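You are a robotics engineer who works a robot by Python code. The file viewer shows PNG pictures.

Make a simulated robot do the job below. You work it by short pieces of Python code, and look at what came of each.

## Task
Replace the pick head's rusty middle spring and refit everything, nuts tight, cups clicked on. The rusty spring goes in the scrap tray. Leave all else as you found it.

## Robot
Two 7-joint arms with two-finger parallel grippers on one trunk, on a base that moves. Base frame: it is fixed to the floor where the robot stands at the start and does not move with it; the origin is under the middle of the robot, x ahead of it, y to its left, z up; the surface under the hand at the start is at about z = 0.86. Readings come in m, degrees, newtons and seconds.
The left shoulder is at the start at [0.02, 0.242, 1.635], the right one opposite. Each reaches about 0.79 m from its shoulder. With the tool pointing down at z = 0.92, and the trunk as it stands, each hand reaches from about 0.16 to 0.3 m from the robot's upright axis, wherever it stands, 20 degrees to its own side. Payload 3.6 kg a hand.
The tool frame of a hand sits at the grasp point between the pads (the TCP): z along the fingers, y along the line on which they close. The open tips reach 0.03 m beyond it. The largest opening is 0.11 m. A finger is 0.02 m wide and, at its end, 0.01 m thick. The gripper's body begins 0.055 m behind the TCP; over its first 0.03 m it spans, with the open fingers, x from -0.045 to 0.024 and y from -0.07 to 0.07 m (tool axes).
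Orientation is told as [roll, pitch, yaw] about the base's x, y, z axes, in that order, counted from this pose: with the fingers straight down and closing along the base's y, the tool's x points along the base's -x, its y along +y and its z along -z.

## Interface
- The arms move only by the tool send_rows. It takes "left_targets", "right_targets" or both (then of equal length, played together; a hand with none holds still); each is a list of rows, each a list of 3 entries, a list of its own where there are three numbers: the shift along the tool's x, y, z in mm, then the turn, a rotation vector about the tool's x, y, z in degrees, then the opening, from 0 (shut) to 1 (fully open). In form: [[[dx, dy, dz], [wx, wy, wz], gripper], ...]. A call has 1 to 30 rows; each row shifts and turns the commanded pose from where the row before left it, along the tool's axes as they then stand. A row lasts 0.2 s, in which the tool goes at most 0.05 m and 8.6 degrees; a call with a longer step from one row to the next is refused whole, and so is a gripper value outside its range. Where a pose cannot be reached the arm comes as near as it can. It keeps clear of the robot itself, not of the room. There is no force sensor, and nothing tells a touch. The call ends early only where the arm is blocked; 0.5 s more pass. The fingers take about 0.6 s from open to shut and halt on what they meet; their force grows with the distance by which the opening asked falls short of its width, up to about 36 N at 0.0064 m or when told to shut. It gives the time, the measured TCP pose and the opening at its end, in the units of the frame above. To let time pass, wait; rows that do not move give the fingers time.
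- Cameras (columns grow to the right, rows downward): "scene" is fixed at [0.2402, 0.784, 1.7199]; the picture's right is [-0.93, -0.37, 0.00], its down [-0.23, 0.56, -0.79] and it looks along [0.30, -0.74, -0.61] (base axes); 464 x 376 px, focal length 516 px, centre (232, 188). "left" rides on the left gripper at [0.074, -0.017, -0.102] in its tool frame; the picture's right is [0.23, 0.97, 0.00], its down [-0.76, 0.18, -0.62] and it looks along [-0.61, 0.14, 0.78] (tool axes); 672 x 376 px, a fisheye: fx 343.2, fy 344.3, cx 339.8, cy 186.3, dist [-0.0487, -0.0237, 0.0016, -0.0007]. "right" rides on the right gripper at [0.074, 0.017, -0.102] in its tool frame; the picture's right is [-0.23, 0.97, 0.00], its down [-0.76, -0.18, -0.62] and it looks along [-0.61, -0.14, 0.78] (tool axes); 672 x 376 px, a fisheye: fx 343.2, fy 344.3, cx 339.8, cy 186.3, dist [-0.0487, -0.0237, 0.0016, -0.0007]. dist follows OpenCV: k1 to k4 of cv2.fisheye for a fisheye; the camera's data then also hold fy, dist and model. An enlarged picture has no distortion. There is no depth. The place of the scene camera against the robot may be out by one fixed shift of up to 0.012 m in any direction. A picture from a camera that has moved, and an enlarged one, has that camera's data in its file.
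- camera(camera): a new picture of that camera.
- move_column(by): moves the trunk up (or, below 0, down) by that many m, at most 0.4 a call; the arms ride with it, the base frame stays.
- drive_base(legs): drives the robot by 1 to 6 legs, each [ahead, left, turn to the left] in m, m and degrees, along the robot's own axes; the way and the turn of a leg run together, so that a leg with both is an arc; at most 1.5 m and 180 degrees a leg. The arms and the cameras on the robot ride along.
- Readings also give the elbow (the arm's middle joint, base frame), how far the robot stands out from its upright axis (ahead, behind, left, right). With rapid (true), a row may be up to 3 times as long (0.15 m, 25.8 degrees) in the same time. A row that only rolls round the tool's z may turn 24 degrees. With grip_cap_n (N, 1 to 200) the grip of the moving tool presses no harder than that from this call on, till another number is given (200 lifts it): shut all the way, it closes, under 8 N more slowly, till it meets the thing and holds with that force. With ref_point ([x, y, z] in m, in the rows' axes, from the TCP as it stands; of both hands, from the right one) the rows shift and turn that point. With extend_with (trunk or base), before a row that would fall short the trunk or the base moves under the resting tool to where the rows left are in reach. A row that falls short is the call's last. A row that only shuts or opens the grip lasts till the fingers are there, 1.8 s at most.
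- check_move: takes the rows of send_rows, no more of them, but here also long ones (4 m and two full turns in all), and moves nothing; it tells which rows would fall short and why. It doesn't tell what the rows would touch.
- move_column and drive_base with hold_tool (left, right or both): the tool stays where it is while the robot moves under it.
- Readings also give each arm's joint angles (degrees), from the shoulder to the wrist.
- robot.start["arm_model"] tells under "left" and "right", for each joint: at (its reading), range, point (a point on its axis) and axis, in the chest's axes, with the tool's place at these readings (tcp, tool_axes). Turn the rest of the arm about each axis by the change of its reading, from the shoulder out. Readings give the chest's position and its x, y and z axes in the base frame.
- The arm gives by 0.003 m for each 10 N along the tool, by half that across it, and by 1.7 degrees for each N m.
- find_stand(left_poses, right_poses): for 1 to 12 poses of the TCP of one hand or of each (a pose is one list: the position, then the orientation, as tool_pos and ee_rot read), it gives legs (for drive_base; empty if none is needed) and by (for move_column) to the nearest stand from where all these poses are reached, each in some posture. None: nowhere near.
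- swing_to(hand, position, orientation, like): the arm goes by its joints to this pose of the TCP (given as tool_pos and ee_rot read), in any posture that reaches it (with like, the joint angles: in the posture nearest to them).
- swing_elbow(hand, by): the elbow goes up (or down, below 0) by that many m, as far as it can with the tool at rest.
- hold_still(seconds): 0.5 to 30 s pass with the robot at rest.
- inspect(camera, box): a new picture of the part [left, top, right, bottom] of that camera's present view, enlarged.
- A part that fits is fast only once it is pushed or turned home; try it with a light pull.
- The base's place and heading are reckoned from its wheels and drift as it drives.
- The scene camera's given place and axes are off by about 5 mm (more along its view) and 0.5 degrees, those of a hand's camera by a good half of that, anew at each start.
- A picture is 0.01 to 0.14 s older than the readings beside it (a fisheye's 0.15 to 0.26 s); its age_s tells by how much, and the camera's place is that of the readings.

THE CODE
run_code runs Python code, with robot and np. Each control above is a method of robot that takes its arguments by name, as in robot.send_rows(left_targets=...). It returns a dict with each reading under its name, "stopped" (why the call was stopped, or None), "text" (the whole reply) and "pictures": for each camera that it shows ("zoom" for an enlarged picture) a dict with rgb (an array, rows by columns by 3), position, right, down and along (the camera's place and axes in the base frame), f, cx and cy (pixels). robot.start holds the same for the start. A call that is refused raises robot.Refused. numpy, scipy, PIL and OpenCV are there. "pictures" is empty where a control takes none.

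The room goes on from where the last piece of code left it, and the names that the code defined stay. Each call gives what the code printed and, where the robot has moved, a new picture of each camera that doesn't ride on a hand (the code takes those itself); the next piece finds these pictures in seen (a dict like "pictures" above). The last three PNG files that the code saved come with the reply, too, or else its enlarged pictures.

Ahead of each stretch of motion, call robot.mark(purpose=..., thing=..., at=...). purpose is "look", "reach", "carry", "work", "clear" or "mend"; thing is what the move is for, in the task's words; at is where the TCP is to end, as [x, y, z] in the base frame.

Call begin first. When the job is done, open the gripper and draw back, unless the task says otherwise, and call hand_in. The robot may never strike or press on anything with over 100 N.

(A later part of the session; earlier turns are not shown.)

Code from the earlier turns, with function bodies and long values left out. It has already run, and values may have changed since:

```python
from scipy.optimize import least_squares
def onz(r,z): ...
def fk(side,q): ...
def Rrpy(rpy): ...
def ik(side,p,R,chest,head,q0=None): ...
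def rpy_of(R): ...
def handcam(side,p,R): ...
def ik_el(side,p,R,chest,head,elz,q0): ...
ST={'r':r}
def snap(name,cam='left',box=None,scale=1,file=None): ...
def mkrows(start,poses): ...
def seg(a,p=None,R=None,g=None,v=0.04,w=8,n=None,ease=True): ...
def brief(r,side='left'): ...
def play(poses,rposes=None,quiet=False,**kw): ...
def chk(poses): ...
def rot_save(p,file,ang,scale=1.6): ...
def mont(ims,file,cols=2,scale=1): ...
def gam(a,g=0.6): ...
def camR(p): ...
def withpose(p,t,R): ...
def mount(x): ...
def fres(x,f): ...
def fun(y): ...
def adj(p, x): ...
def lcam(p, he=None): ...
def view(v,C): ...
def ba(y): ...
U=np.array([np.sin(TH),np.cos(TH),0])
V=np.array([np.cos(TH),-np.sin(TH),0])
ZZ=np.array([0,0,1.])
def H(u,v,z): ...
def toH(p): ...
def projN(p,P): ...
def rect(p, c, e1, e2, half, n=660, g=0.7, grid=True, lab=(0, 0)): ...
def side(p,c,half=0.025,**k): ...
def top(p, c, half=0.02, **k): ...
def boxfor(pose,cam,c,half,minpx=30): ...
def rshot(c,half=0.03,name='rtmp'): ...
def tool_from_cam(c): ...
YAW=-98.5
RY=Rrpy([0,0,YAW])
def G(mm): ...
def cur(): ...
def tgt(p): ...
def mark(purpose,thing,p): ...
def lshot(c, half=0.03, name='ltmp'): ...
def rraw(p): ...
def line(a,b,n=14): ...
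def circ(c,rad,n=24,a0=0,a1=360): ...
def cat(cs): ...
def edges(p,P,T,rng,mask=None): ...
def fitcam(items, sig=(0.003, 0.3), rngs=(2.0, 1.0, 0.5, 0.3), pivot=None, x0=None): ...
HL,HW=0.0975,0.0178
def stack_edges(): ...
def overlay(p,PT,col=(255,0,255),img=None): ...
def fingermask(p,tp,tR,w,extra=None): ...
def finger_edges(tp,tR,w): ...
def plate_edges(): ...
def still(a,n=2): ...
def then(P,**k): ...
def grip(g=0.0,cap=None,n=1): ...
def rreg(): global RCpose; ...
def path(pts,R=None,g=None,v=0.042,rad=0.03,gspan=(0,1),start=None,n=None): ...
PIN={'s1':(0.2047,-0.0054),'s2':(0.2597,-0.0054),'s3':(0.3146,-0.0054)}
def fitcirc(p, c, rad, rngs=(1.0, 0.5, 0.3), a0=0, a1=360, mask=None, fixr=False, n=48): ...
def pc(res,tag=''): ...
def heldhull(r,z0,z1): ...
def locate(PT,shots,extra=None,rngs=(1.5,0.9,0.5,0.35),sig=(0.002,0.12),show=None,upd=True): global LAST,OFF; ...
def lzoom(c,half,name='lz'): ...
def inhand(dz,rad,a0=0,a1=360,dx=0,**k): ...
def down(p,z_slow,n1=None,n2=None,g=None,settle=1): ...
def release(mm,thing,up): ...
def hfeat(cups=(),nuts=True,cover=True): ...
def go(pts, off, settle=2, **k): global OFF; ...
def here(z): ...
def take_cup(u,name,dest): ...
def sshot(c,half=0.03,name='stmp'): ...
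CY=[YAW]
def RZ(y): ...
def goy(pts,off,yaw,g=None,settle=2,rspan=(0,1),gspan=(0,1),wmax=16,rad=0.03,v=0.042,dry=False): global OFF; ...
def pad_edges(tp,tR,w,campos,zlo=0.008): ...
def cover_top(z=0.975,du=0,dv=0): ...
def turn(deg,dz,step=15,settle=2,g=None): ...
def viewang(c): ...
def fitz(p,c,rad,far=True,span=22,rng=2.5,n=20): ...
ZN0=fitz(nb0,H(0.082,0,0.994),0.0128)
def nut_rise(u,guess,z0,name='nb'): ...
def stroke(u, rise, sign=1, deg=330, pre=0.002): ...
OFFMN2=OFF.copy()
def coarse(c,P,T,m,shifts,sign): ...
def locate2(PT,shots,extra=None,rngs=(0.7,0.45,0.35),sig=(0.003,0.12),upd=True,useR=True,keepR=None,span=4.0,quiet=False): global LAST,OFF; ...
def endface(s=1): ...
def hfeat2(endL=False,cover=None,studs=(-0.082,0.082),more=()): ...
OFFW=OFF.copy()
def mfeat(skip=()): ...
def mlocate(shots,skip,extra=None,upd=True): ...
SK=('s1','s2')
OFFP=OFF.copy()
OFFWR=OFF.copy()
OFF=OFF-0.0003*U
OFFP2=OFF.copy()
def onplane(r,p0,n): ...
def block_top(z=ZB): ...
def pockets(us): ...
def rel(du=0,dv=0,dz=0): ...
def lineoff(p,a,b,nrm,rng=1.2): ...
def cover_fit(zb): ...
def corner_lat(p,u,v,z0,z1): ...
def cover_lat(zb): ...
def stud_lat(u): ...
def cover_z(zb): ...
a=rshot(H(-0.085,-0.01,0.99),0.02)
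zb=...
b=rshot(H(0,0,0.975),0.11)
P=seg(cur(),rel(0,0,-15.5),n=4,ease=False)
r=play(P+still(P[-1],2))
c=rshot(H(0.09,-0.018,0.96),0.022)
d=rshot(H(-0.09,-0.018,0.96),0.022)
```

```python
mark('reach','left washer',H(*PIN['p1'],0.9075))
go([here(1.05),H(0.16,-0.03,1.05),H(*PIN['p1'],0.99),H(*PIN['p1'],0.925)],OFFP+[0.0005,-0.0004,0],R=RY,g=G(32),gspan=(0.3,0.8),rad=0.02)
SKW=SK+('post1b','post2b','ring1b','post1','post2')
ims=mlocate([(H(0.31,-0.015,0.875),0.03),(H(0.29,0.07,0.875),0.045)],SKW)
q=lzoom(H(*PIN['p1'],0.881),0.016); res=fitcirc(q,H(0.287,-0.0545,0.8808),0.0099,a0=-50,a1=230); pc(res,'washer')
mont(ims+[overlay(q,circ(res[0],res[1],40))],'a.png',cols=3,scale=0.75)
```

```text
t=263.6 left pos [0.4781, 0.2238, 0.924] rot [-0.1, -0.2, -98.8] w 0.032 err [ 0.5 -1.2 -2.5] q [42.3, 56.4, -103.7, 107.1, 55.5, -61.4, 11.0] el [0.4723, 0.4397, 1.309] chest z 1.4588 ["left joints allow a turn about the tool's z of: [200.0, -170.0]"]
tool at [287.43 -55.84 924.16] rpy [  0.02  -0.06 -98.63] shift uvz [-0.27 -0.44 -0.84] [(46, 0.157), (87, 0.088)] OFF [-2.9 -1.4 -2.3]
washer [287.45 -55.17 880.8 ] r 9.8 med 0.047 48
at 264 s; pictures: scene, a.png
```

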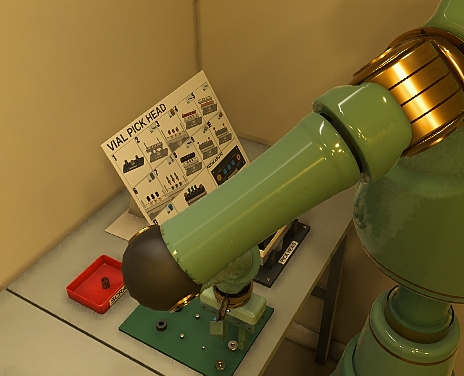

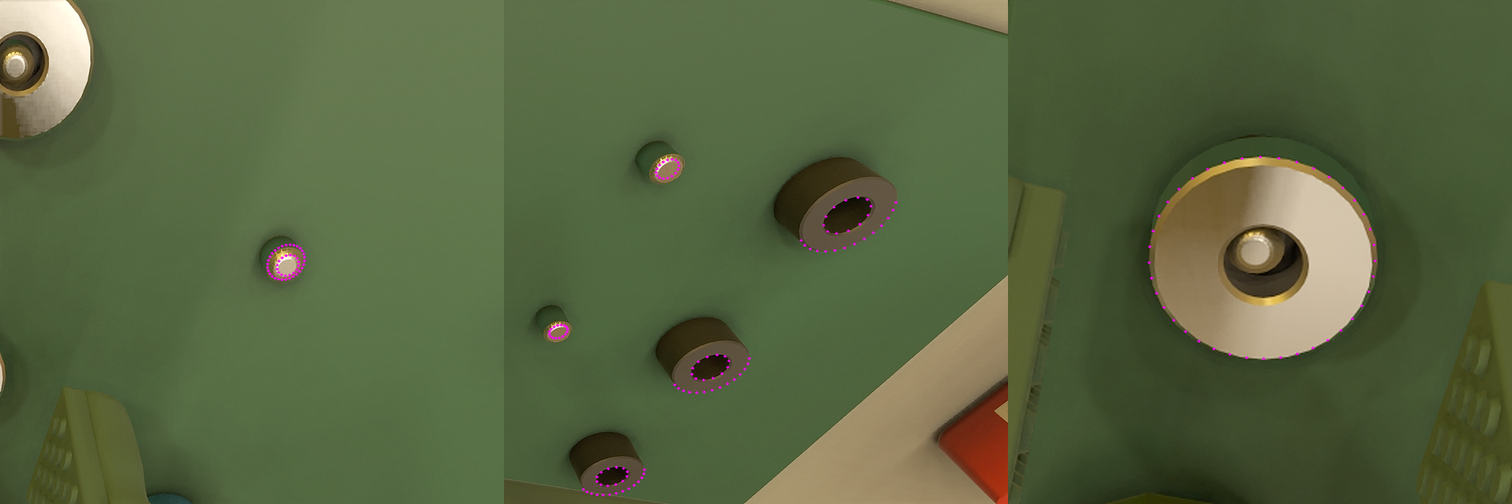

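```python
P=seg(cur(),tgt(H(0.2878,-0.0554,0.9063)),n=3); play(P+still(P[-1],1),quiet=True)
r=grip(0.0,cap=25); assert 0.017<r['left_gripper_width']<0.021
mark('carry','left washer onto its stud',H(0.082,0,1.006))
play(seg(cur(),rel(0,0,8),n=1,ease=False),quiet=True)
go([here(0.99),H(0.16,-0.02,1.052),H(0.082,0,1.052),H(0.082,0,1.03)],OFFW,rad=0.02)
rreg()
def fit_cover_offset(): pass
COV=(-0.0006,0.0006)
PT=hfeat2(endL=True,cover=COV,more=[circ(H(0.034,0,0.9978),0.002,14,150,390)])
ims=locate2(PT,[(H(0.07,0,0.97),0.05),(H(0.086,0,0.985),0.022)],extra=heldhull(0.0102,0.024,0.032),span=3)
c=rshot(H(0.082,0,0.996),0.02)
mont([ims[0],ims[1],ims[2],side(c,H(0.082,0,0.996),0.014)],'a.png',scale=0.85)
```

```text
t=265.3 left pos [0.4787, 0.2239, 0.9058] rot [-0.1, -0.2, -98.8] w 0.0186 err [ 0.7 -1.4 -2.8] q [40.9, 54.4, -103.7, 103.1, 54.4, -58.8, 9.8] el [0.4733, 0.4337, 1.2997] chest z 1.4588 ["left joints allow a turn about the tool's z of: [200.0, -230.0]"]
t=268.6 left pos [0.5021, 0.0115, 1.0292] rot [-0.1, -0.2, -98.8] w 0.0186 err [-0.2 -1.3 -3.1] q [60.0, 28.6, -98.9, 104.9, 83.5, -90.0, 31.2] el [0.54, 0.2853, 1.3051] chest z 1.4565 ["left joints allow a turn about the tool's z of: [200.0, -140.0]"]
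right cam shift [-0.06  0.01  0.01] n=90 med=0.039mm
tool at [  81.42    1.45 1029.54] rpy [ -0.05   0.06 -98.66] shift uvz [-0.58  1.45 -0.46] [(67, 0.205), (35, 0.102), (33, 0.121)] OFF [-1.4 -1.4 -2.8]
at 269 s; pictures: scene, a.png
```

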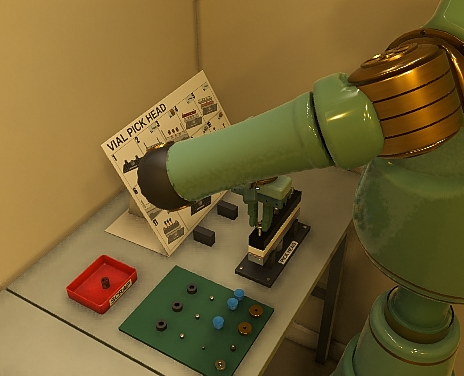

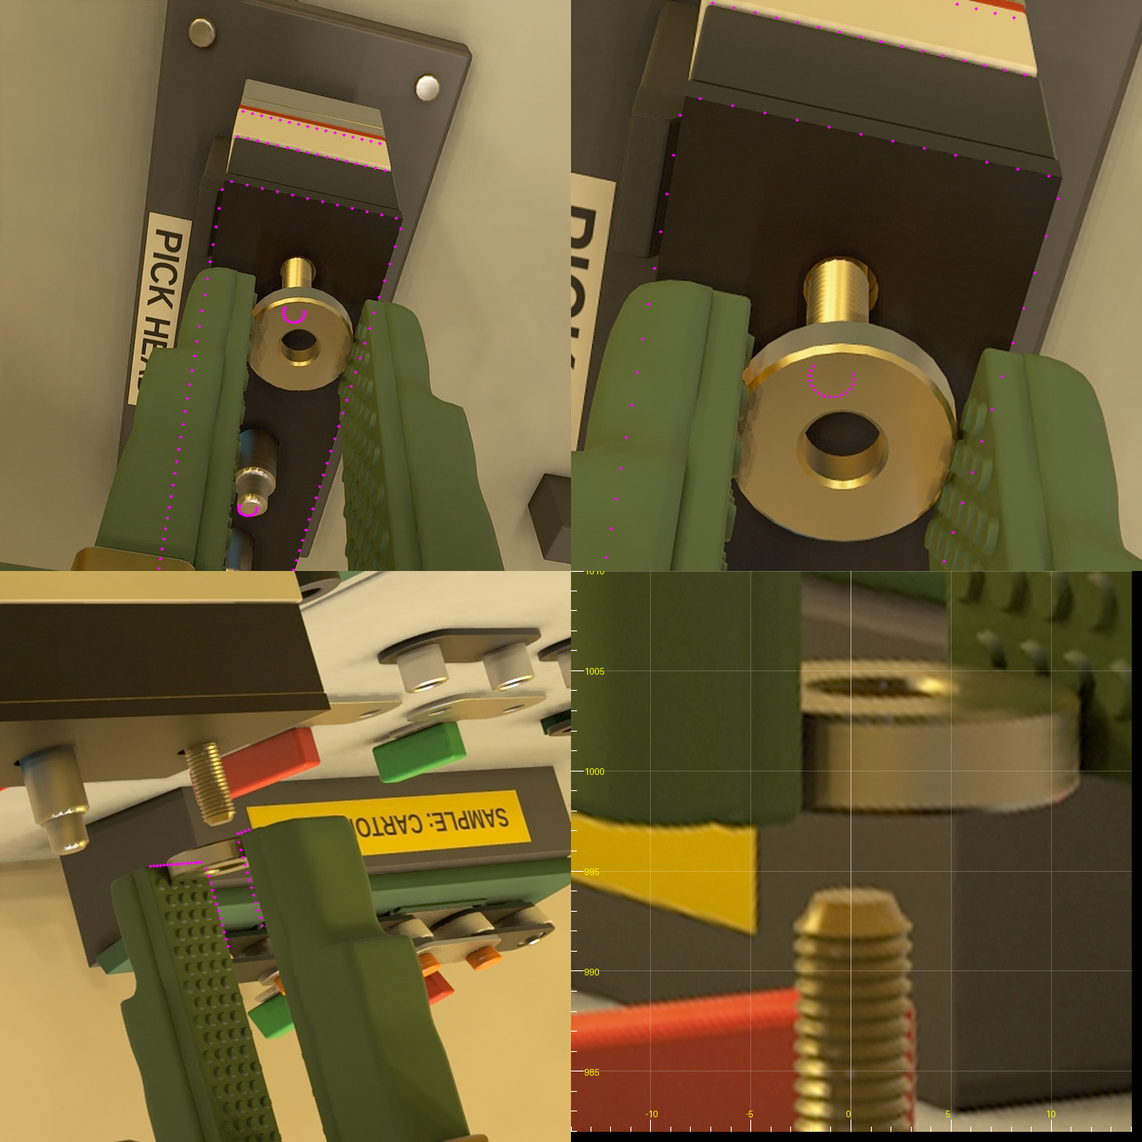

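```python
def cyl_lat(p,c0,z0,z1,rad,sides=(-1,1),rng=1.2):
    c=np.array(c0); c[2]=0; d=c-p['position']; d[2]=0; d/=np.linalg.norm(d); rt=np.cross(d,ZZ); o=[]
    for s in sides:
        a=s*rad
        for rg in (rng,0.4):
            P,T=line(c+z0*ZZ+a*rt,c+z1*ZZ+a*rt,20); sc=p['f']/np.mean((P-p['position'])@p['along'])/1000
            q,nr,ok=edges(p,P,T,max(2,rg*sc)); J=((projN(p,P+rt*1e-3)-projN(p,P))*nr).sum(1)/1e-3
            a+=np.median((((q-projN(p,P))*nr).sum(1)/J)[ok])
        o.append(a-s*rad)
    return np.array(o)*1000,np.array([rt@U,rt@V])
q=lzoom(H(0.082,0,0.995),0.018)
print('stud L cam',cyl_lat(q,H(0.082,0,0),0.977,0.984,0.0029))
res=fitcirc(q,H(0.0814,0.0014,1.0037),0.0099,a0=30,a1=150,fixr=True); pc(res,'washer near rim')
res=fitcirc(q,H(0.0814,0.0014,1.0037),0.0099,a0=215,a1=325,fixr=True); pc(res,'washer far rim')
res=fitcirc(q,H(0.0814,0.0014,1.0042),0.0039); pc(res,'washer hole')
print('stud R cam',cyl_lat(c,H(0.082,0,0),0.983,0.991,0.0029))
mont([top(q,H(0.082,0,1.004),0.014),top(q,H(0.082,0,0.9753),0.014)],'a.png',scale=0.85)
```

```text
stud L cam (array([-0.4829, -0.3079]), array([-0.1808, -0.9835]))
washer near rim [  81.15    1.41 1003.7 ] r 9.9 med 0.013 48
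washer far rim [  81.19    1.25 1003.7 ] r 9.9 med 0.025 48
washer hole [  81.47    1.29 1004.2 ] r 3.43 med 0.012 48
stud R cam (array([0.161 , 0.3203]), array([-0.5214,  0.8533]))
at 269 s; pictures: a.png
```

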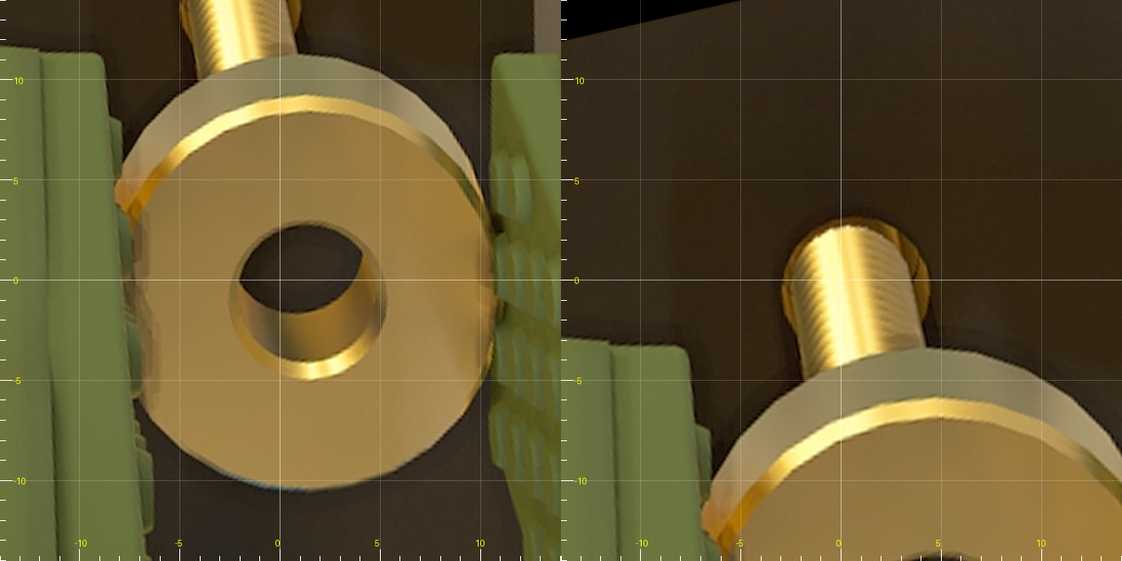

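```python
def slide(du,dv,dz1,dz2,n2=3):
    P=seg(cur(),rel(du,dv,-dz1),n=2,ease=False); P=then(P,p=P[-1][0]-[0,0,dz2/1000],n=n2,ease=False); return play(P+still(P[-1],2))
slide(0.8,-1.1,4,8)
c=rshot(H(0.082,0,0.99),0.02); q=snap('tmp',box=[290,110,380,200])
mont([side(c,H(0.082,0,0.988),0.014),gam(q['rgb'],0.7)],'a.png',scale=0.75)
```

```text
t=270.1 left pos [0.5017, 0.0119, 1.0187] rot [-0.1, -0.2, -98.8] w 0.0186 err [ 0.4 -1.9 -1.6] q [58.7, 28.2, -99.1, 103.4, 81.9, -88.7, 30.2] el [0.5398, 0.2857, 1.2991] chest z 1.4565 ["left joints allow a turn about the tool's z of: [200.0, -140.0]"]
at 270 s; pictures: scene, a.png
```

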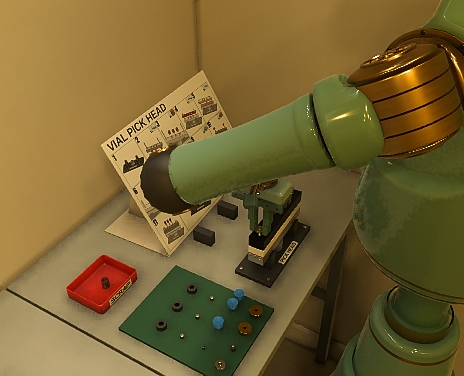

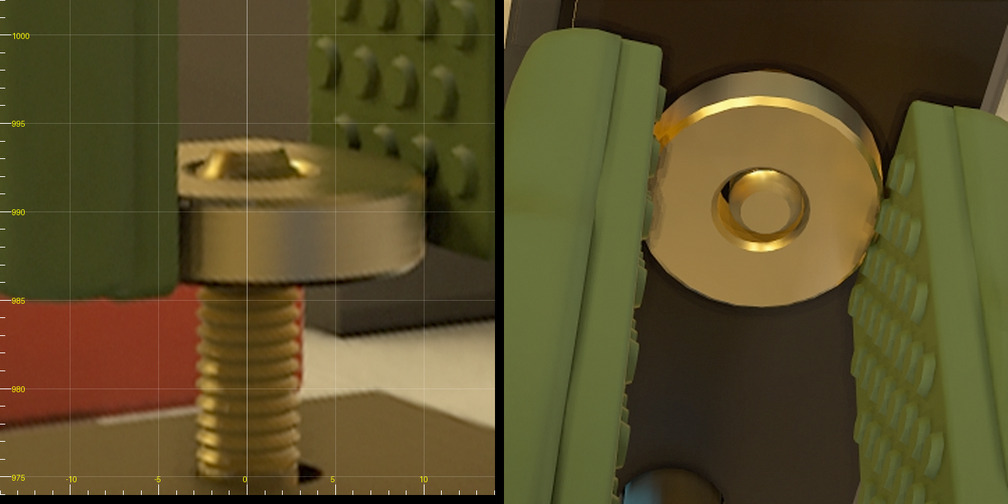

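```python
OFFW=OFF.copy()
P=seg(cur(),rel(0,0,-11.3),n=3,ease=False); play(P+still(P[-1],1),quiet=True)
release(32,'left washer',0.045)
mark('reach','right washer',H(*PIN['p2'],0.9063))
go([here(1.048),H(0.16,-0.03,1.048),H(*PIN['p2'],0.99),H(*PIN['p2'],0.925)],OFFP2+[0.0003,-0.0008,0.0004],rad=0.02)
c=rshot(H(0.082,0,0.984),0.018)
ims=mlocate([(H(0.3146,-0.0054,0.872),0.014),(H(0.30,0.07,0.875),0.045)],SKW+('ring1','b1'))
q=lzoom(H(*PIN['p2'],0.881),0.016); res=fitcirc(q,H(0.334,-0.0545,0.88),0.0099,a0=-50,a1=230); pc(res,'washer')
mont([side(c,H(0.082,0,0.984),0.016)]+ims+[overlay(q,circ(res[0],res[1],40))],'a.png',cols=2,scale=0.7)
```

```text
t=271.7 left pos [0.5008, 0.0118, 1.0069] rot [-0.1, -0.2, -98.8] w 0.0317 err [-0.5 -2.  -2.1] q [57.4, 27.7, -99.2, 101.6, 80.5, -87.3, 28.9] el [0.534, 0.2857, 1.2936] chest z 1.4565 ["left joints allow a turn about the tool's z of: [200.0, -140.0]"]
t=274.8 left pos [0.4857, 0.2709, 0.9259] rot [-0.1, -0.2, -98.8] w 0.0317 err [ 1.5 -1.3 -1.6] q [43.5, 62.9, -106.3, 106.9, 54.8, -54.3, 4.4] el [0.4624, 0.4643, 1.3299] chest z 1.4565 ["left joints allow a turn about the tool's z of: [200.0, -180.0]"]
tool at [335.21 -55.73 925.78] rpy [  0.    -0.02 -98.48] shift uvz [ 0.51 -0.33  0.78] [(58, 0.052)] OFF [-2.4 -1.3 -1.7]
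washer [334.48 -55.72 880.  ] r 9.5 med 0.013 48
at 275 s; pictures: scene, a.png
```

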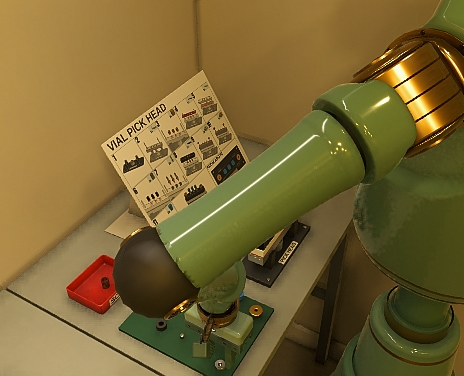

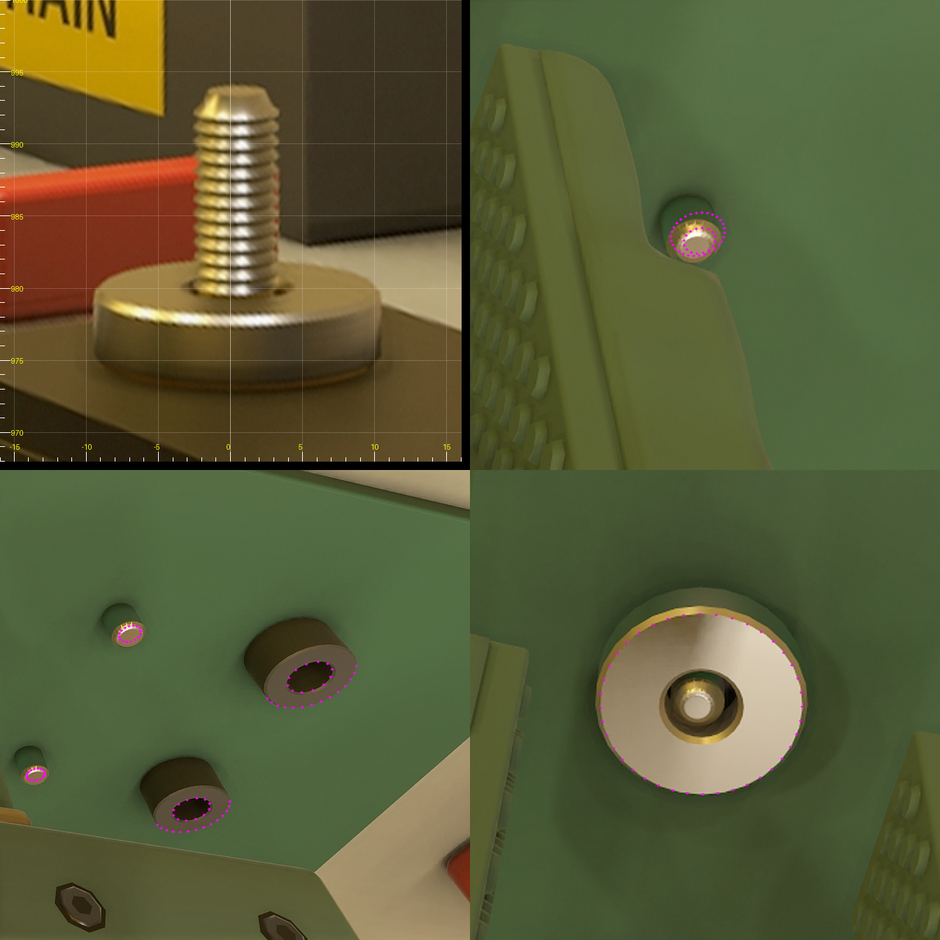

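```python
P=seg(cur(),tgt(H(0.3342,-0.0559,0.9068)),n=3); play(P+still(P[-1],1),quiet=True)
r=grip(0.0,cap=25); assert 0.017<r['left_gripper_width']<0.021
mark('carry','right washer onto its stud',H(-0.082,0,1.006))
play(seg(cur(),rel(0,0,8),n=1,ease=False),quiet=True)
go([here(0.99),H(0.16,-0.02,1.052),H(-0.082,0,1.052),H(-0.082,0,1.03)],OFFWR+[0.0005,0,0],rad=0.02)
rreg()
PT=hfeat2(cover=(-0.0004,0.0003),studs=(-0.082,),more=[circ(H(-0.034,0,0.9978),0.002,12)])
ims=locate2(PT,[(H(-0.065,0,0.975),0.045),(H(-0.082,0,0.985),0.022)],extra=heldhull(0.0102,0.024,0.032),span=3)
c=rshot(H(-0.082,0,0.996),0.02); q=lzoom(H(-0.082,0,0.995),0.018)
print('stud L cam',cyl_lat(q,H(-0.082,0,0),0.977,0.984,0.0029)); print('stud R cam',cyl_lat(c,H(-0.082,0,0),0.983,0.991,0.0029))
cc=LAST['tp']-[0,0,0.026]
pc(fitcirc(q,cc,0.0099,a0=30,a1=150,fixr=True),'washer near rim'); pc(fitcirc(q,cc,0.0099,a0=215,a1=325,fixr=True),'washer far rim')
mont([ims[1],side(c,H(-0.082,0,0.996),0.014),top(q,H(-0.082,0,cc[2]),0.014),top(q,H(-0.082,0,0.9753),0.014)],'a.png',scale=0.8)
```

```text
t=277.0 left pos [0.4868, 0.2702, 0.9061] rot [0.1, -0.2, -98.7] w 0.0187 err [ 2.9 -1.  -2.4] q [41.7, 60.2, -106.1, 102.7, 53.2, -52.1, 4.3] el [0.4651, 0.4555, 1.3143] chest z 1.4564 ["left joints allow a turn about the tool's z of: [200.0, -180.0]"]
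t=281.6 left pos [0.4783, -0.1515, 1.0295] rot [0.1, -0.1, -98.8] w 0.0187 err [-2.3 -2.3 -2.3] q [60.2, -1.6, -96.5, 73.5, 88.9, -91.8, 29.3] el [0.5045, 0.1292, 1.2972] chest z 1.4591 ["left joints allow a turn about the tool's z of: [200.0, -140.0]"]
right cam shift [-0.02 -0.03  0.05] n=90 med=0.037mm
tool at [ -81.59    2.03 1029.48] rpy [ -0.03   0.03 -98.62] shift uvz [ 0.41  2.03 -0.52] [(48, 0.148), (12, 0.073), (40, 0.084)] OFF [-3.2 -0.7 -2.3]
stud L cam (array([-0.5862, -0.3785]), array([-0.1723, -0.985 ]))
stud R cam (array([ 0.5856, -0.7379]), array([-0.7615,  0.6481]))
washer near rim [ -81.05    1.85 1003.48] r 9.9 med 0.066 48
washer far rim [ -80.29    1.92 1003.48] r 9.9 med 0.04 48
at 282 s; pictures: scene, a.png
```

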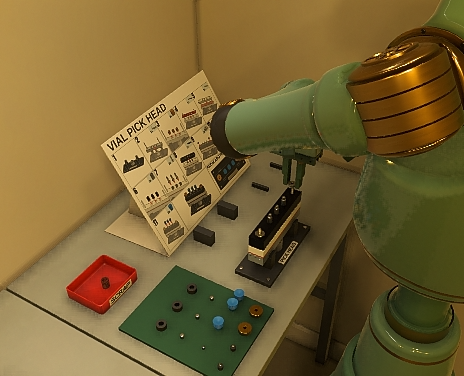

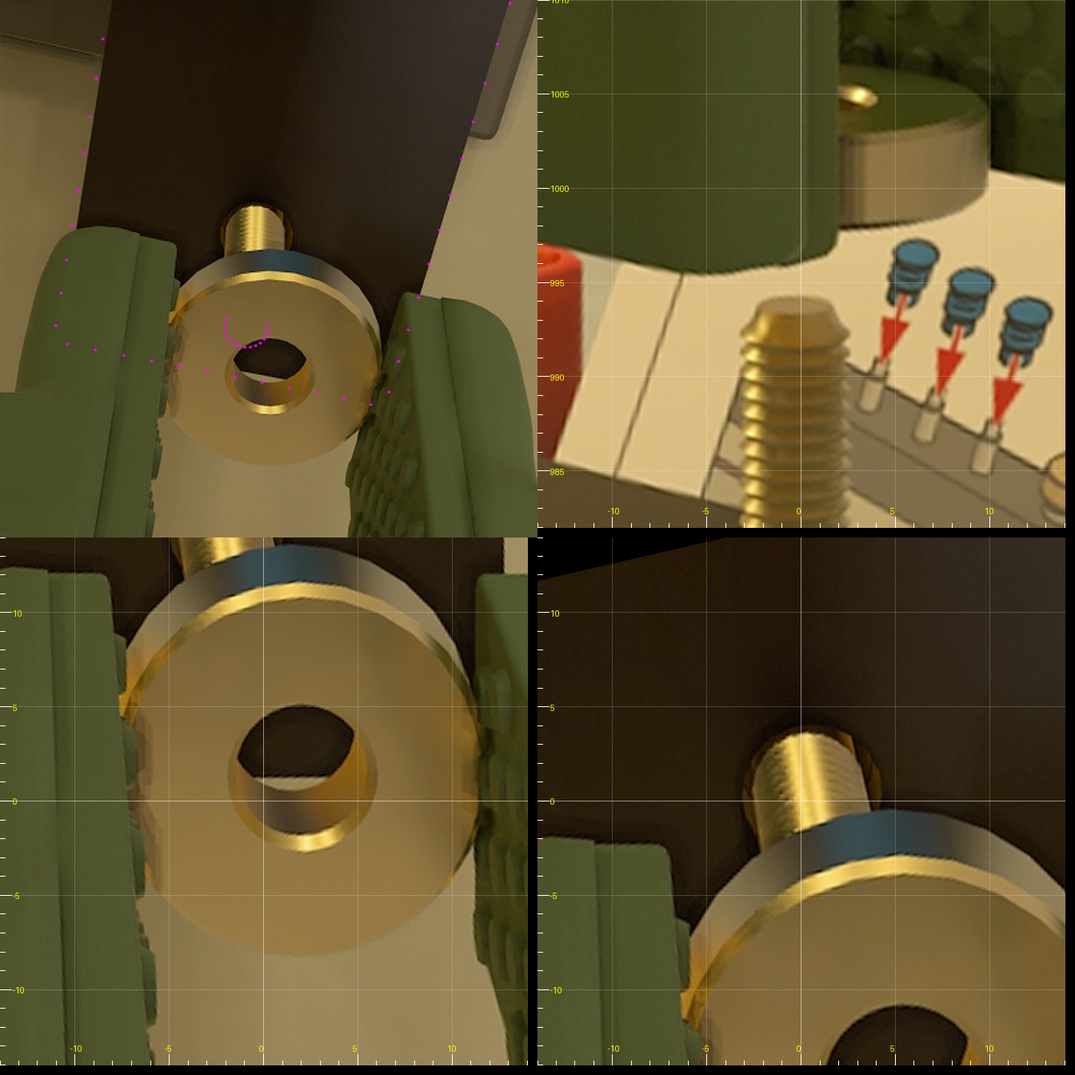

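```python
slide(-1.15,-1.6,4.5,8)
c=rshot(H(-0.082,0,0.99),0.02); q=snap('tmp',box=[290,110,380,200])
mont([side(c,H(-0.082,0,0.988),0.014),gam(q['rgb'],0.7)],'a.png',scale=0.75)
```

```text
t=283.1 left pos [0.4767, -0.152, 1.0174] rot [0.1, -0.1, -98.8] w 0.0187 err [-2.1 -1.9 -1.9] q [58.8, -2.3, -96.8, 71.3, 87.3, -90.2, 27.9] el [0.4999, 0.1245, 1.2889] chest z 1.4591 ["left joints allow a turn about the tool's z of: [200.0, -140.0]"]
at 283 s; pictures: scene, a.png
```

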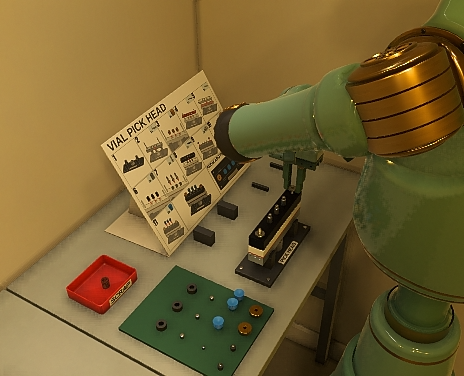

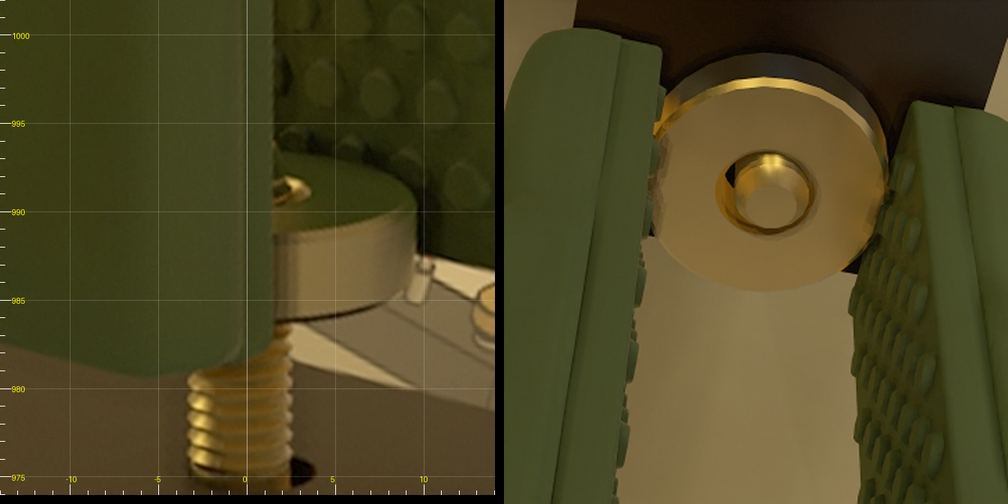

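```python
OFFWR=OFF.copy()
P=seg(cur(),rel(0,0,-9.7),n=3,ease=False); play(P+still(P[-1],1),quiet=True)
release(32,'right washer',0.045)
mark('reach','left nut',H(0.193,-0.0557,0.9025))
go([here(1.048),H(0.15,-0.04,1.048),H(0.193,-0.0557,0.99),H(0.193,-0.0557,0.922)],OFFMN2+[-0.0004,-0.0003,-0.0005],rad=0.02,g=G(40),gspan=(0.3,0.8))
c=rshot(H(-0.082,0,0.984),0.018)
ims=mlocate([(H(0.225,0.045,0.872),0.04),(H(0.22,0.09,0.875),0.04)],SKW)
q=lzoom(H(0.193,-0.0557,0.88),0.02)
mont([side(c,H(-0.082,0,0.984),0.016),ims[0],top(q,H(0.193,-0.0557,0.8817),0.018)],'a.png',cols=3,scale=0.8)
```

```text
t=284.9 left pos [0.4759, -0.1512, 1.0073] rot [0.1, -0.1, -98.8] w 0.0318 err [-2.9 -1.1 -2.3] q [57.7, -2.7, -97.1, 69.7, 86.2, -89.0, 26.6] el [0.4968, 0.1254, 1.2843] chest z 1.4591 ["left joints allow a turn about the tool's z of: [190.0, -150.0]"]
t=288.2 left pos [0.4653, 0.1285, 0.9207] rot [0.2, -0.2, -99.3] w 0.0397 err [ 0.9 -2.5 -2.7] q [44.9, 41.4, -104.4, 103.4, 59.3, -70.9, 21.9] el [0.496, 0.3673, 1.271] chest z 1.4591 ["left joints allow a turn about the tool's z of: [210.0, -210.0]"]
tool at [191.7  -54.3  922.27] rpy [  0.02   0.09 -98.56] shift uvz [-1.3   1.4   0.27] [(78, 0.081), (78, 0.084)] OFF [-2.4 -2.3 -1.1]
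at 288 s; pictures: scene, a.png
```

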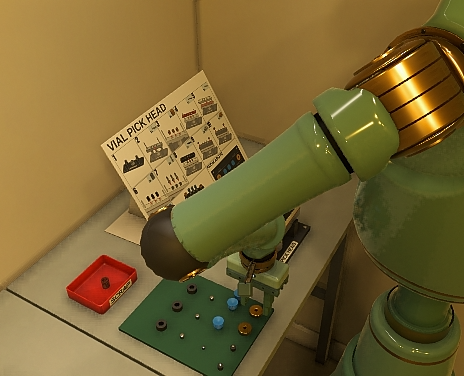

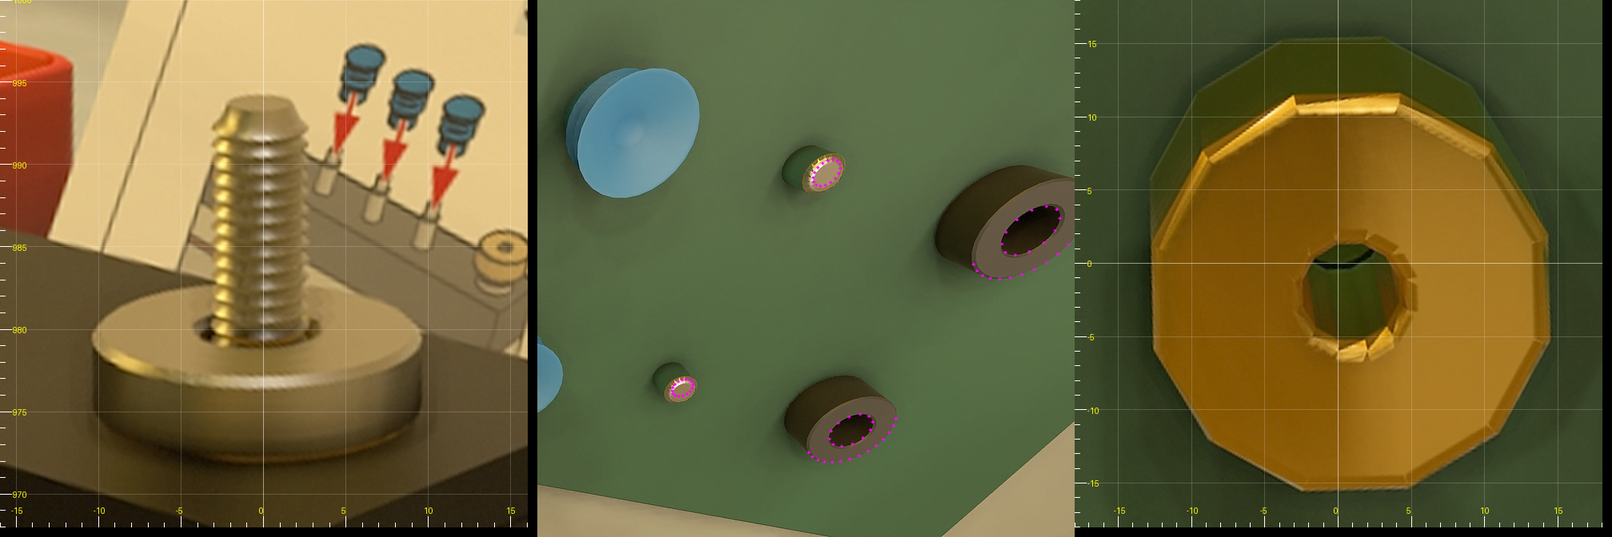

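```python
def nut_poly(c,ang,rv=0.0137,ks=range(12),dz=0):
    vs=[np.array(c)+rv*(np.cos(np.radians(ang+30*k))*V+np.sin(np.radians(ang+30*k))*U)+[0,0,dz] for k in range(13)]
    return cat([line(vs[k]+(vs[k+1]-vs[k])*0.15,vs[k]+(vs[k+1]-vs[k])*0.85,6) for k in ks])
def fit_nut(p,c,ang,mask=None,rngs=(1.2,0.6,0.35),zfix=False):
    # silhouette: upper edge of the flats on the side away from the camera, lower edge on the near side
    d=np.array(c)-p['position']; az=np.degrees(np.arctan2(d@U,d@V))
    far=[k for k in range(12) if np.cos(np.radians(ang+30*k+15-az))>-0.05]; near=[k for k in range(12) if np.cos(np.radians(ang+30*k+15-az))<-0.3]
    mk=lambda x: cat([nut_poly(np.array(c)+x[0]*U+x[1]*V+x[2]*ZZ,ang+x[3]*1000,0.01375,far,-0.0007),nut_poly(np.array(c)+x[0]*U+x[1]*V+x[2]*ZZ,ang+x[3]*1000,0.01375,near,-0.0103)])
    x=np.zeros(4)
    for rg in rngs:
        P,T=mk(x); sc=p['f']/np.mean((P-p['position'])@p['along'])/1000; q,nr,ok=edges(p,P,T,max(2,rg*sc),mask)
        s=least_squares(lambda x: np.r_[((projN(p,mk(x)[0])-q)*nr).sum(1)[ok]/sc/(0.3*rg),np.repeat(x[2]*(1e5 if zfix else 50),8)],x,loss='soft_l1',x_scale=1e-3); x=s.x
    cc=np.array(c)+x[0]*U+x[1]*V+x[2]*ZZ; print('nut top',(toH(cc)*1000).round(2),'angle',round(ang+x[3]*1000,1),'med',round(float(np.median(np.abs(s.fun[:-8])))*0.3*rg,3))
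    return cc,ang+x[3]*1000,overlay(p,mk(x))
cc,ang,im=fit_nut(q,H(0.1922,-0.0548,0.884),16)
mont([im],'a.png',cols=1,scale=0.8)
```

```text
nut top [191.95 -55.02 884.23] angle 16.3 med 0.044
at 288 s; pictures: a.png
```

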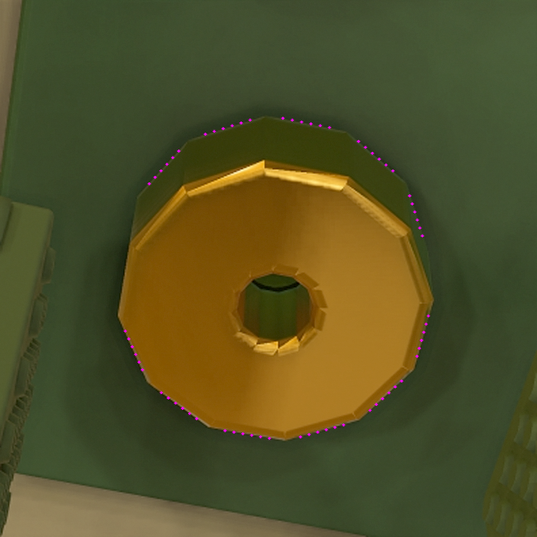

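```python
def fit_nut(p,c,ang,mask=None,rngs=(1.2,0.6,0.35),zfix=False):
    d=np.array(c)-p['position']; az=np.degrees(np.arctan2(d@U,d@V))
    far=[k for k in range(12) if np.cos(np.radians(ang+30*k+15-az))>-0.05]; near=[k for k in range(12) if np.cos(np.radians(ang+30*k+15-az))<-0.3]
    mk=lambda x: cat([nut_poly(np.array(c)+x[0]*U+x[1]*V+x[2]*ZZ,ang+x[3]*1000,0.014,far,-0.0007),nut_poly(np.array(c)+x[0]*U+x[1]*V+x[2]*ZZ,ang+x[3]*1000,0.014,near,-0.0103)])
    x=np.zeros(4)
    for rg in rngs:
        P,T=mk(x); sc=p['f']/np.mean((P-p['position'])@p['along'])/1000; q,nr,ok=edges(p,P,T,max(2,rg*sc),mask)
        s=least_squares(lambda x: np.r_[((projN(p,mk(x)[0])-q)*nr).sum(1)[ok]/sc/(0.3*rg),np.repeat(x[2]*(1e5 if zfix else 50),8)],x,loss='soft_l1',x_scale=1e-3); x=s.x
    cc=np.array(c)+x[0]*U+x[1]*V+x[2]*ZZ; print('nut top',(toH(cc)*1000).round(2),'angle',round(ang+x[3]*1000,1),'med',round(float(np.median(np.abs(s.fun[:-8])))*0.3*rg,3))
    return cc,ang+x[3]*1000,overlay(p,mk(x))
cc,ang,im=fit_nut(q,H(0.191,-0.0546,0.882),16)
OFFMN=OFF.copy()
P=seg(cur(),tgt(cc+[0,0,0.0205]),RZ(YAW+ang-15),n=3); CY[0]=YAW+ang-15; play(P+still(P[-1],1),quiet=True)
r=grip(0.0,cap=200); assert 0.025<r['left_gripper_width']<0.029
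mark('carry','left nut onto its stud',H(0.082,0,1.019))
goy([here(0.99),H(0.15,-0.02,1.056),H(0.082,0,1.056),H(0.082,0,1.034)],OFFW+[-0.0006,0,0.0005],36.5,rspan=(0.3,0.95),rad=0.02)
rreg()
PT=hfeat2(cover=COV,more=[circ(H(0.034,0,0.9978),0.002,14)])
ims=locate2(PT,[(H(0.07,0,0.975),0.045),(H(0.082,0,0.985),0.022)],extra=heldhull(0.0145,0.019,0.035),span=3)
c=rshot(H(0.082,0,1.0),0.022)
mont([ims[0],ims[1],ims[2],side(c,H(0.082,0,1.0),0.018)],'a.png',scale=0.85)
```

```text
nut top [190.71 -54.79 881.9 ] angle 16.2 med 0.034
t=289.7 left pos [0.464, 0.129, 0.903] rot [0.0, -0.2, -97.9] w 0.0262 err [ 0.2 -1.1 -0.5] q [42.9, 39.5, -104.2, 98.9, 57.7, -68.1, 21.4] el [0.4889, 0.3623, 1.262] chest z 1.4591 ["left joints allow a turn about the tool's z of: [220.0, -210.0]"]
t=293.4 left pos [0.5019, 0.0112, 1.0341] rot [-0.1, 0.2, 35.9] w 0.0262 err [ 0.4 -2.4 -2.2] q [53.1, 29.2, -90.1, 105.4, 83.1, -97.6, 165.4] el [0.5287, 0.2951, 1.2832] chest z 1.4592 ["left joints allow a turn about the tool's z of: [340.0, 0.0]"]
right cam shift [0.   0.03 0.06] n=90 med=0.034mm
tool at [  82.13    0.1  1033.76] rpy [-0.03  0.01 36.42] shift uvz [ 0.13  0.1  -0.24] [(44, 0.133), (9, 0.109), (39, 0.067)] OFF [-1.9 -1.3 -2.5]
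at 293 s; pictures: scene, a.png
```

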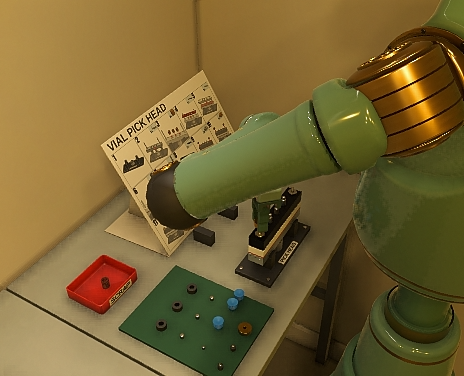

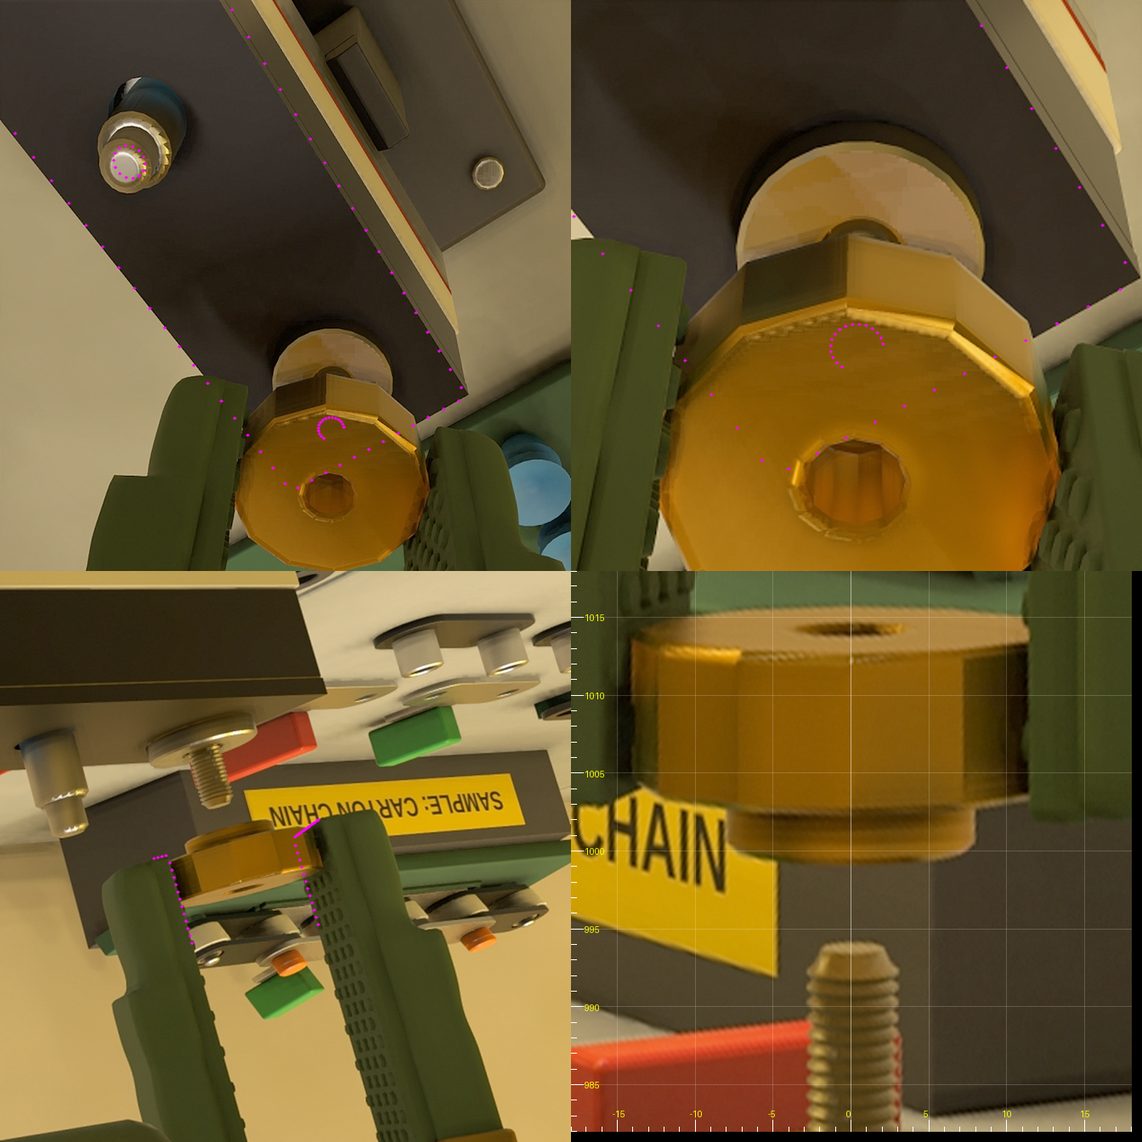

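```python
def camaz(c): d=LAST['pose'][0]-np.array(c); return np.degrees(np.arctan2(d@U,d@V))
q=lzoom(LAST['tp']-[0,0,0.028],0.024); m=fingermask(q,LAST['tp'],LAST['tR'],0.0262)
cc,ang,im=fit_nut(q,np.r_[LAST['tp'][:2],1.0143],CY[0]+98.5+15,mask=m,zfix=True)
az=camaz(H(0.082,0,0.98)); print(az)
res=fitcirc(q,H(0.082,0.0003,0.9803),0.0094,a0=az-80,a1=az+80,fixr=True); pc(res,'washer top face')
mont([im,top(q,H(0.082,0,0.9803),0.012)],'a.png',scale=0.85)
```

```text
nut top [  81.54   -0.54 1014.3 ] angle 156.1 med 0.112
-123.54119930031506
washer top face [ 80.91  -0.47 980.3 ] r 9.4 med 0.064 48
at 293 s; pictures: a.png
```

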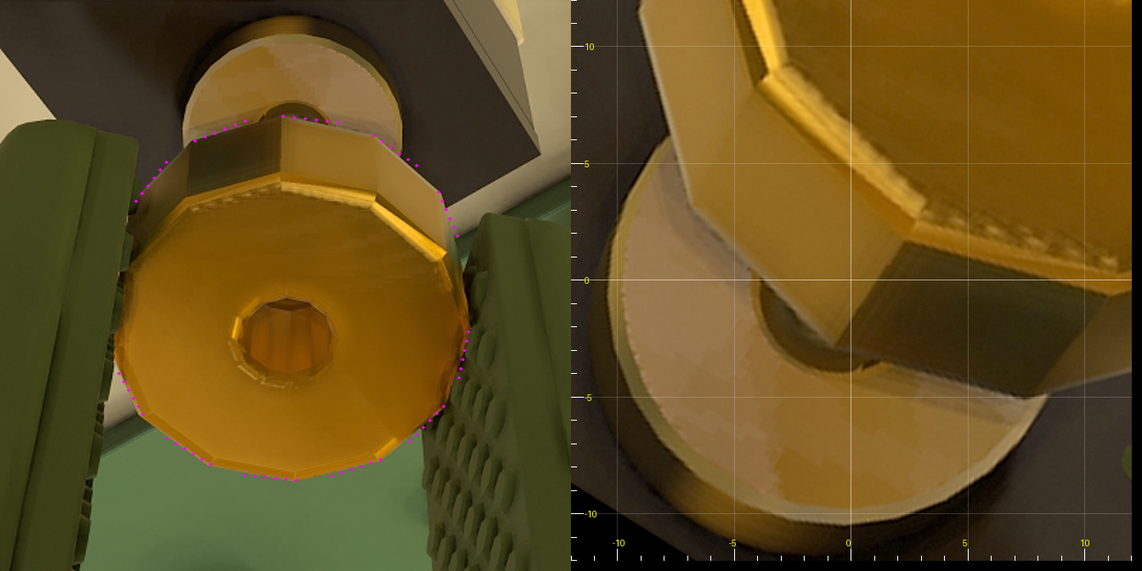

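```python
slide(0.2,0.2,5,11.5,n2=4)
z,p=nut_rise(0.082,0.004,ZN0); print('rise',z*1000)
q=snap('tmp',box=[280,100,390,210])
mont([side(p,H(0.082,0,0.99),0.016),gam(q['rgb'],0.7)],'a.png',scale=0.75)
```

```text
t=295.1 left pos [0.5018, 0.0111, 1.0167] rot [0.0, 0.1, 35.9] w 0.0262 err [ 0.  -2.7 -3.1] q [51.4, 28.6, -90.3, 102.9, 80.7, -95.6, 163.3] el [0.5225, 0.2941, 1.2779] chest z 1.4593 ["left joints allow a turn about the tool's z of: [340.0, -10.0]"]
right cam shift [-0.04  0.16  0.01] n=90 med=0.048mm
rise 4.152973237173008
at 295 s; pictures: scene, a.png
```

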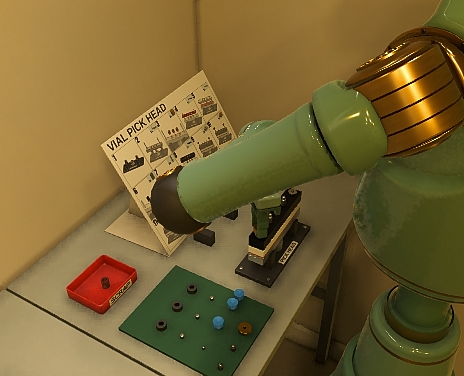

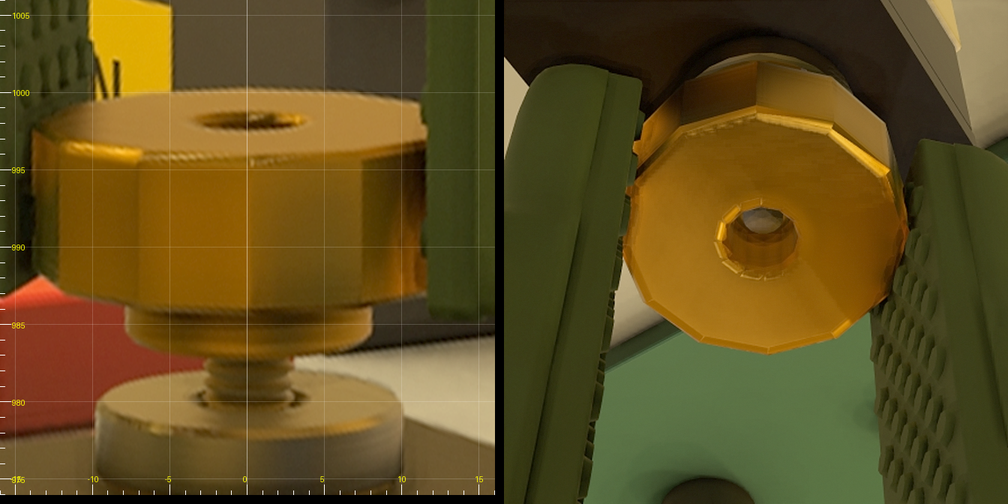

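```python
mark('work','left nut (screw down)',H(0.082,0,1.0148))
def cw(deg,pre=0.0,step=23.6,settle=2):
    p=cur()[0]-[0,0,pre]; y0=CY[0]; P=[[p,RZ(y0-4),0.0]]; n=int(np.ceil((deg-4)/step))
    P+=[[p,RZ(y0-4-(deg-4)*i/n),0.0] for i in range(1,n+1)]; CY[0]=y0-deg
    return play(P+still(P[-1],settle))
cw(330,pre=0.0018,step=18)
z,p=nut_rise(0.082,0.0032,ZN0); print('rise',z*1000)
ims=locate2(hfeat2(cover=COV,more=[circ(H(0.034,0,0.9978),0.002,14)],studs=()),[(H(0.06,0,0.975),0.05)],extra=heldhull(0.0145,0.019,0.035),span=2,upd=False)
mont([side(p,H(0.082,0,0.99),0.016),ims[0]],'a.png',scale=0.75)
```

```text
t=299.6 left pos [0.5011, 0.0129, 1.0174] rot [0.2, 0.0, 66.0] w 0.0262 err [-0.7 -0.9 -0.6] q [66.2, 26.3, -108.9, 102.9, 82.9, -80.5, -164.1] el [0.5556, 0.2701, 1.3287] chest z 1.4586 ["left joints allow a turn about the tool's z of: [10.0, -340.0]"]
right cam shift [-0.14  0.24  0.12] n=90 med=0.052mm
rise 3.233158181609408
tool at [  82.33    0.01 1016.88] rpy [-0.02  0.01 66.53] shift uvz [ 0.   -0.29  1.41] [(48, 0.113), (35, 0.047)] OFF [-2.2 -1.3 -1.1]
at 300 s; pictures: scene, a.png
```

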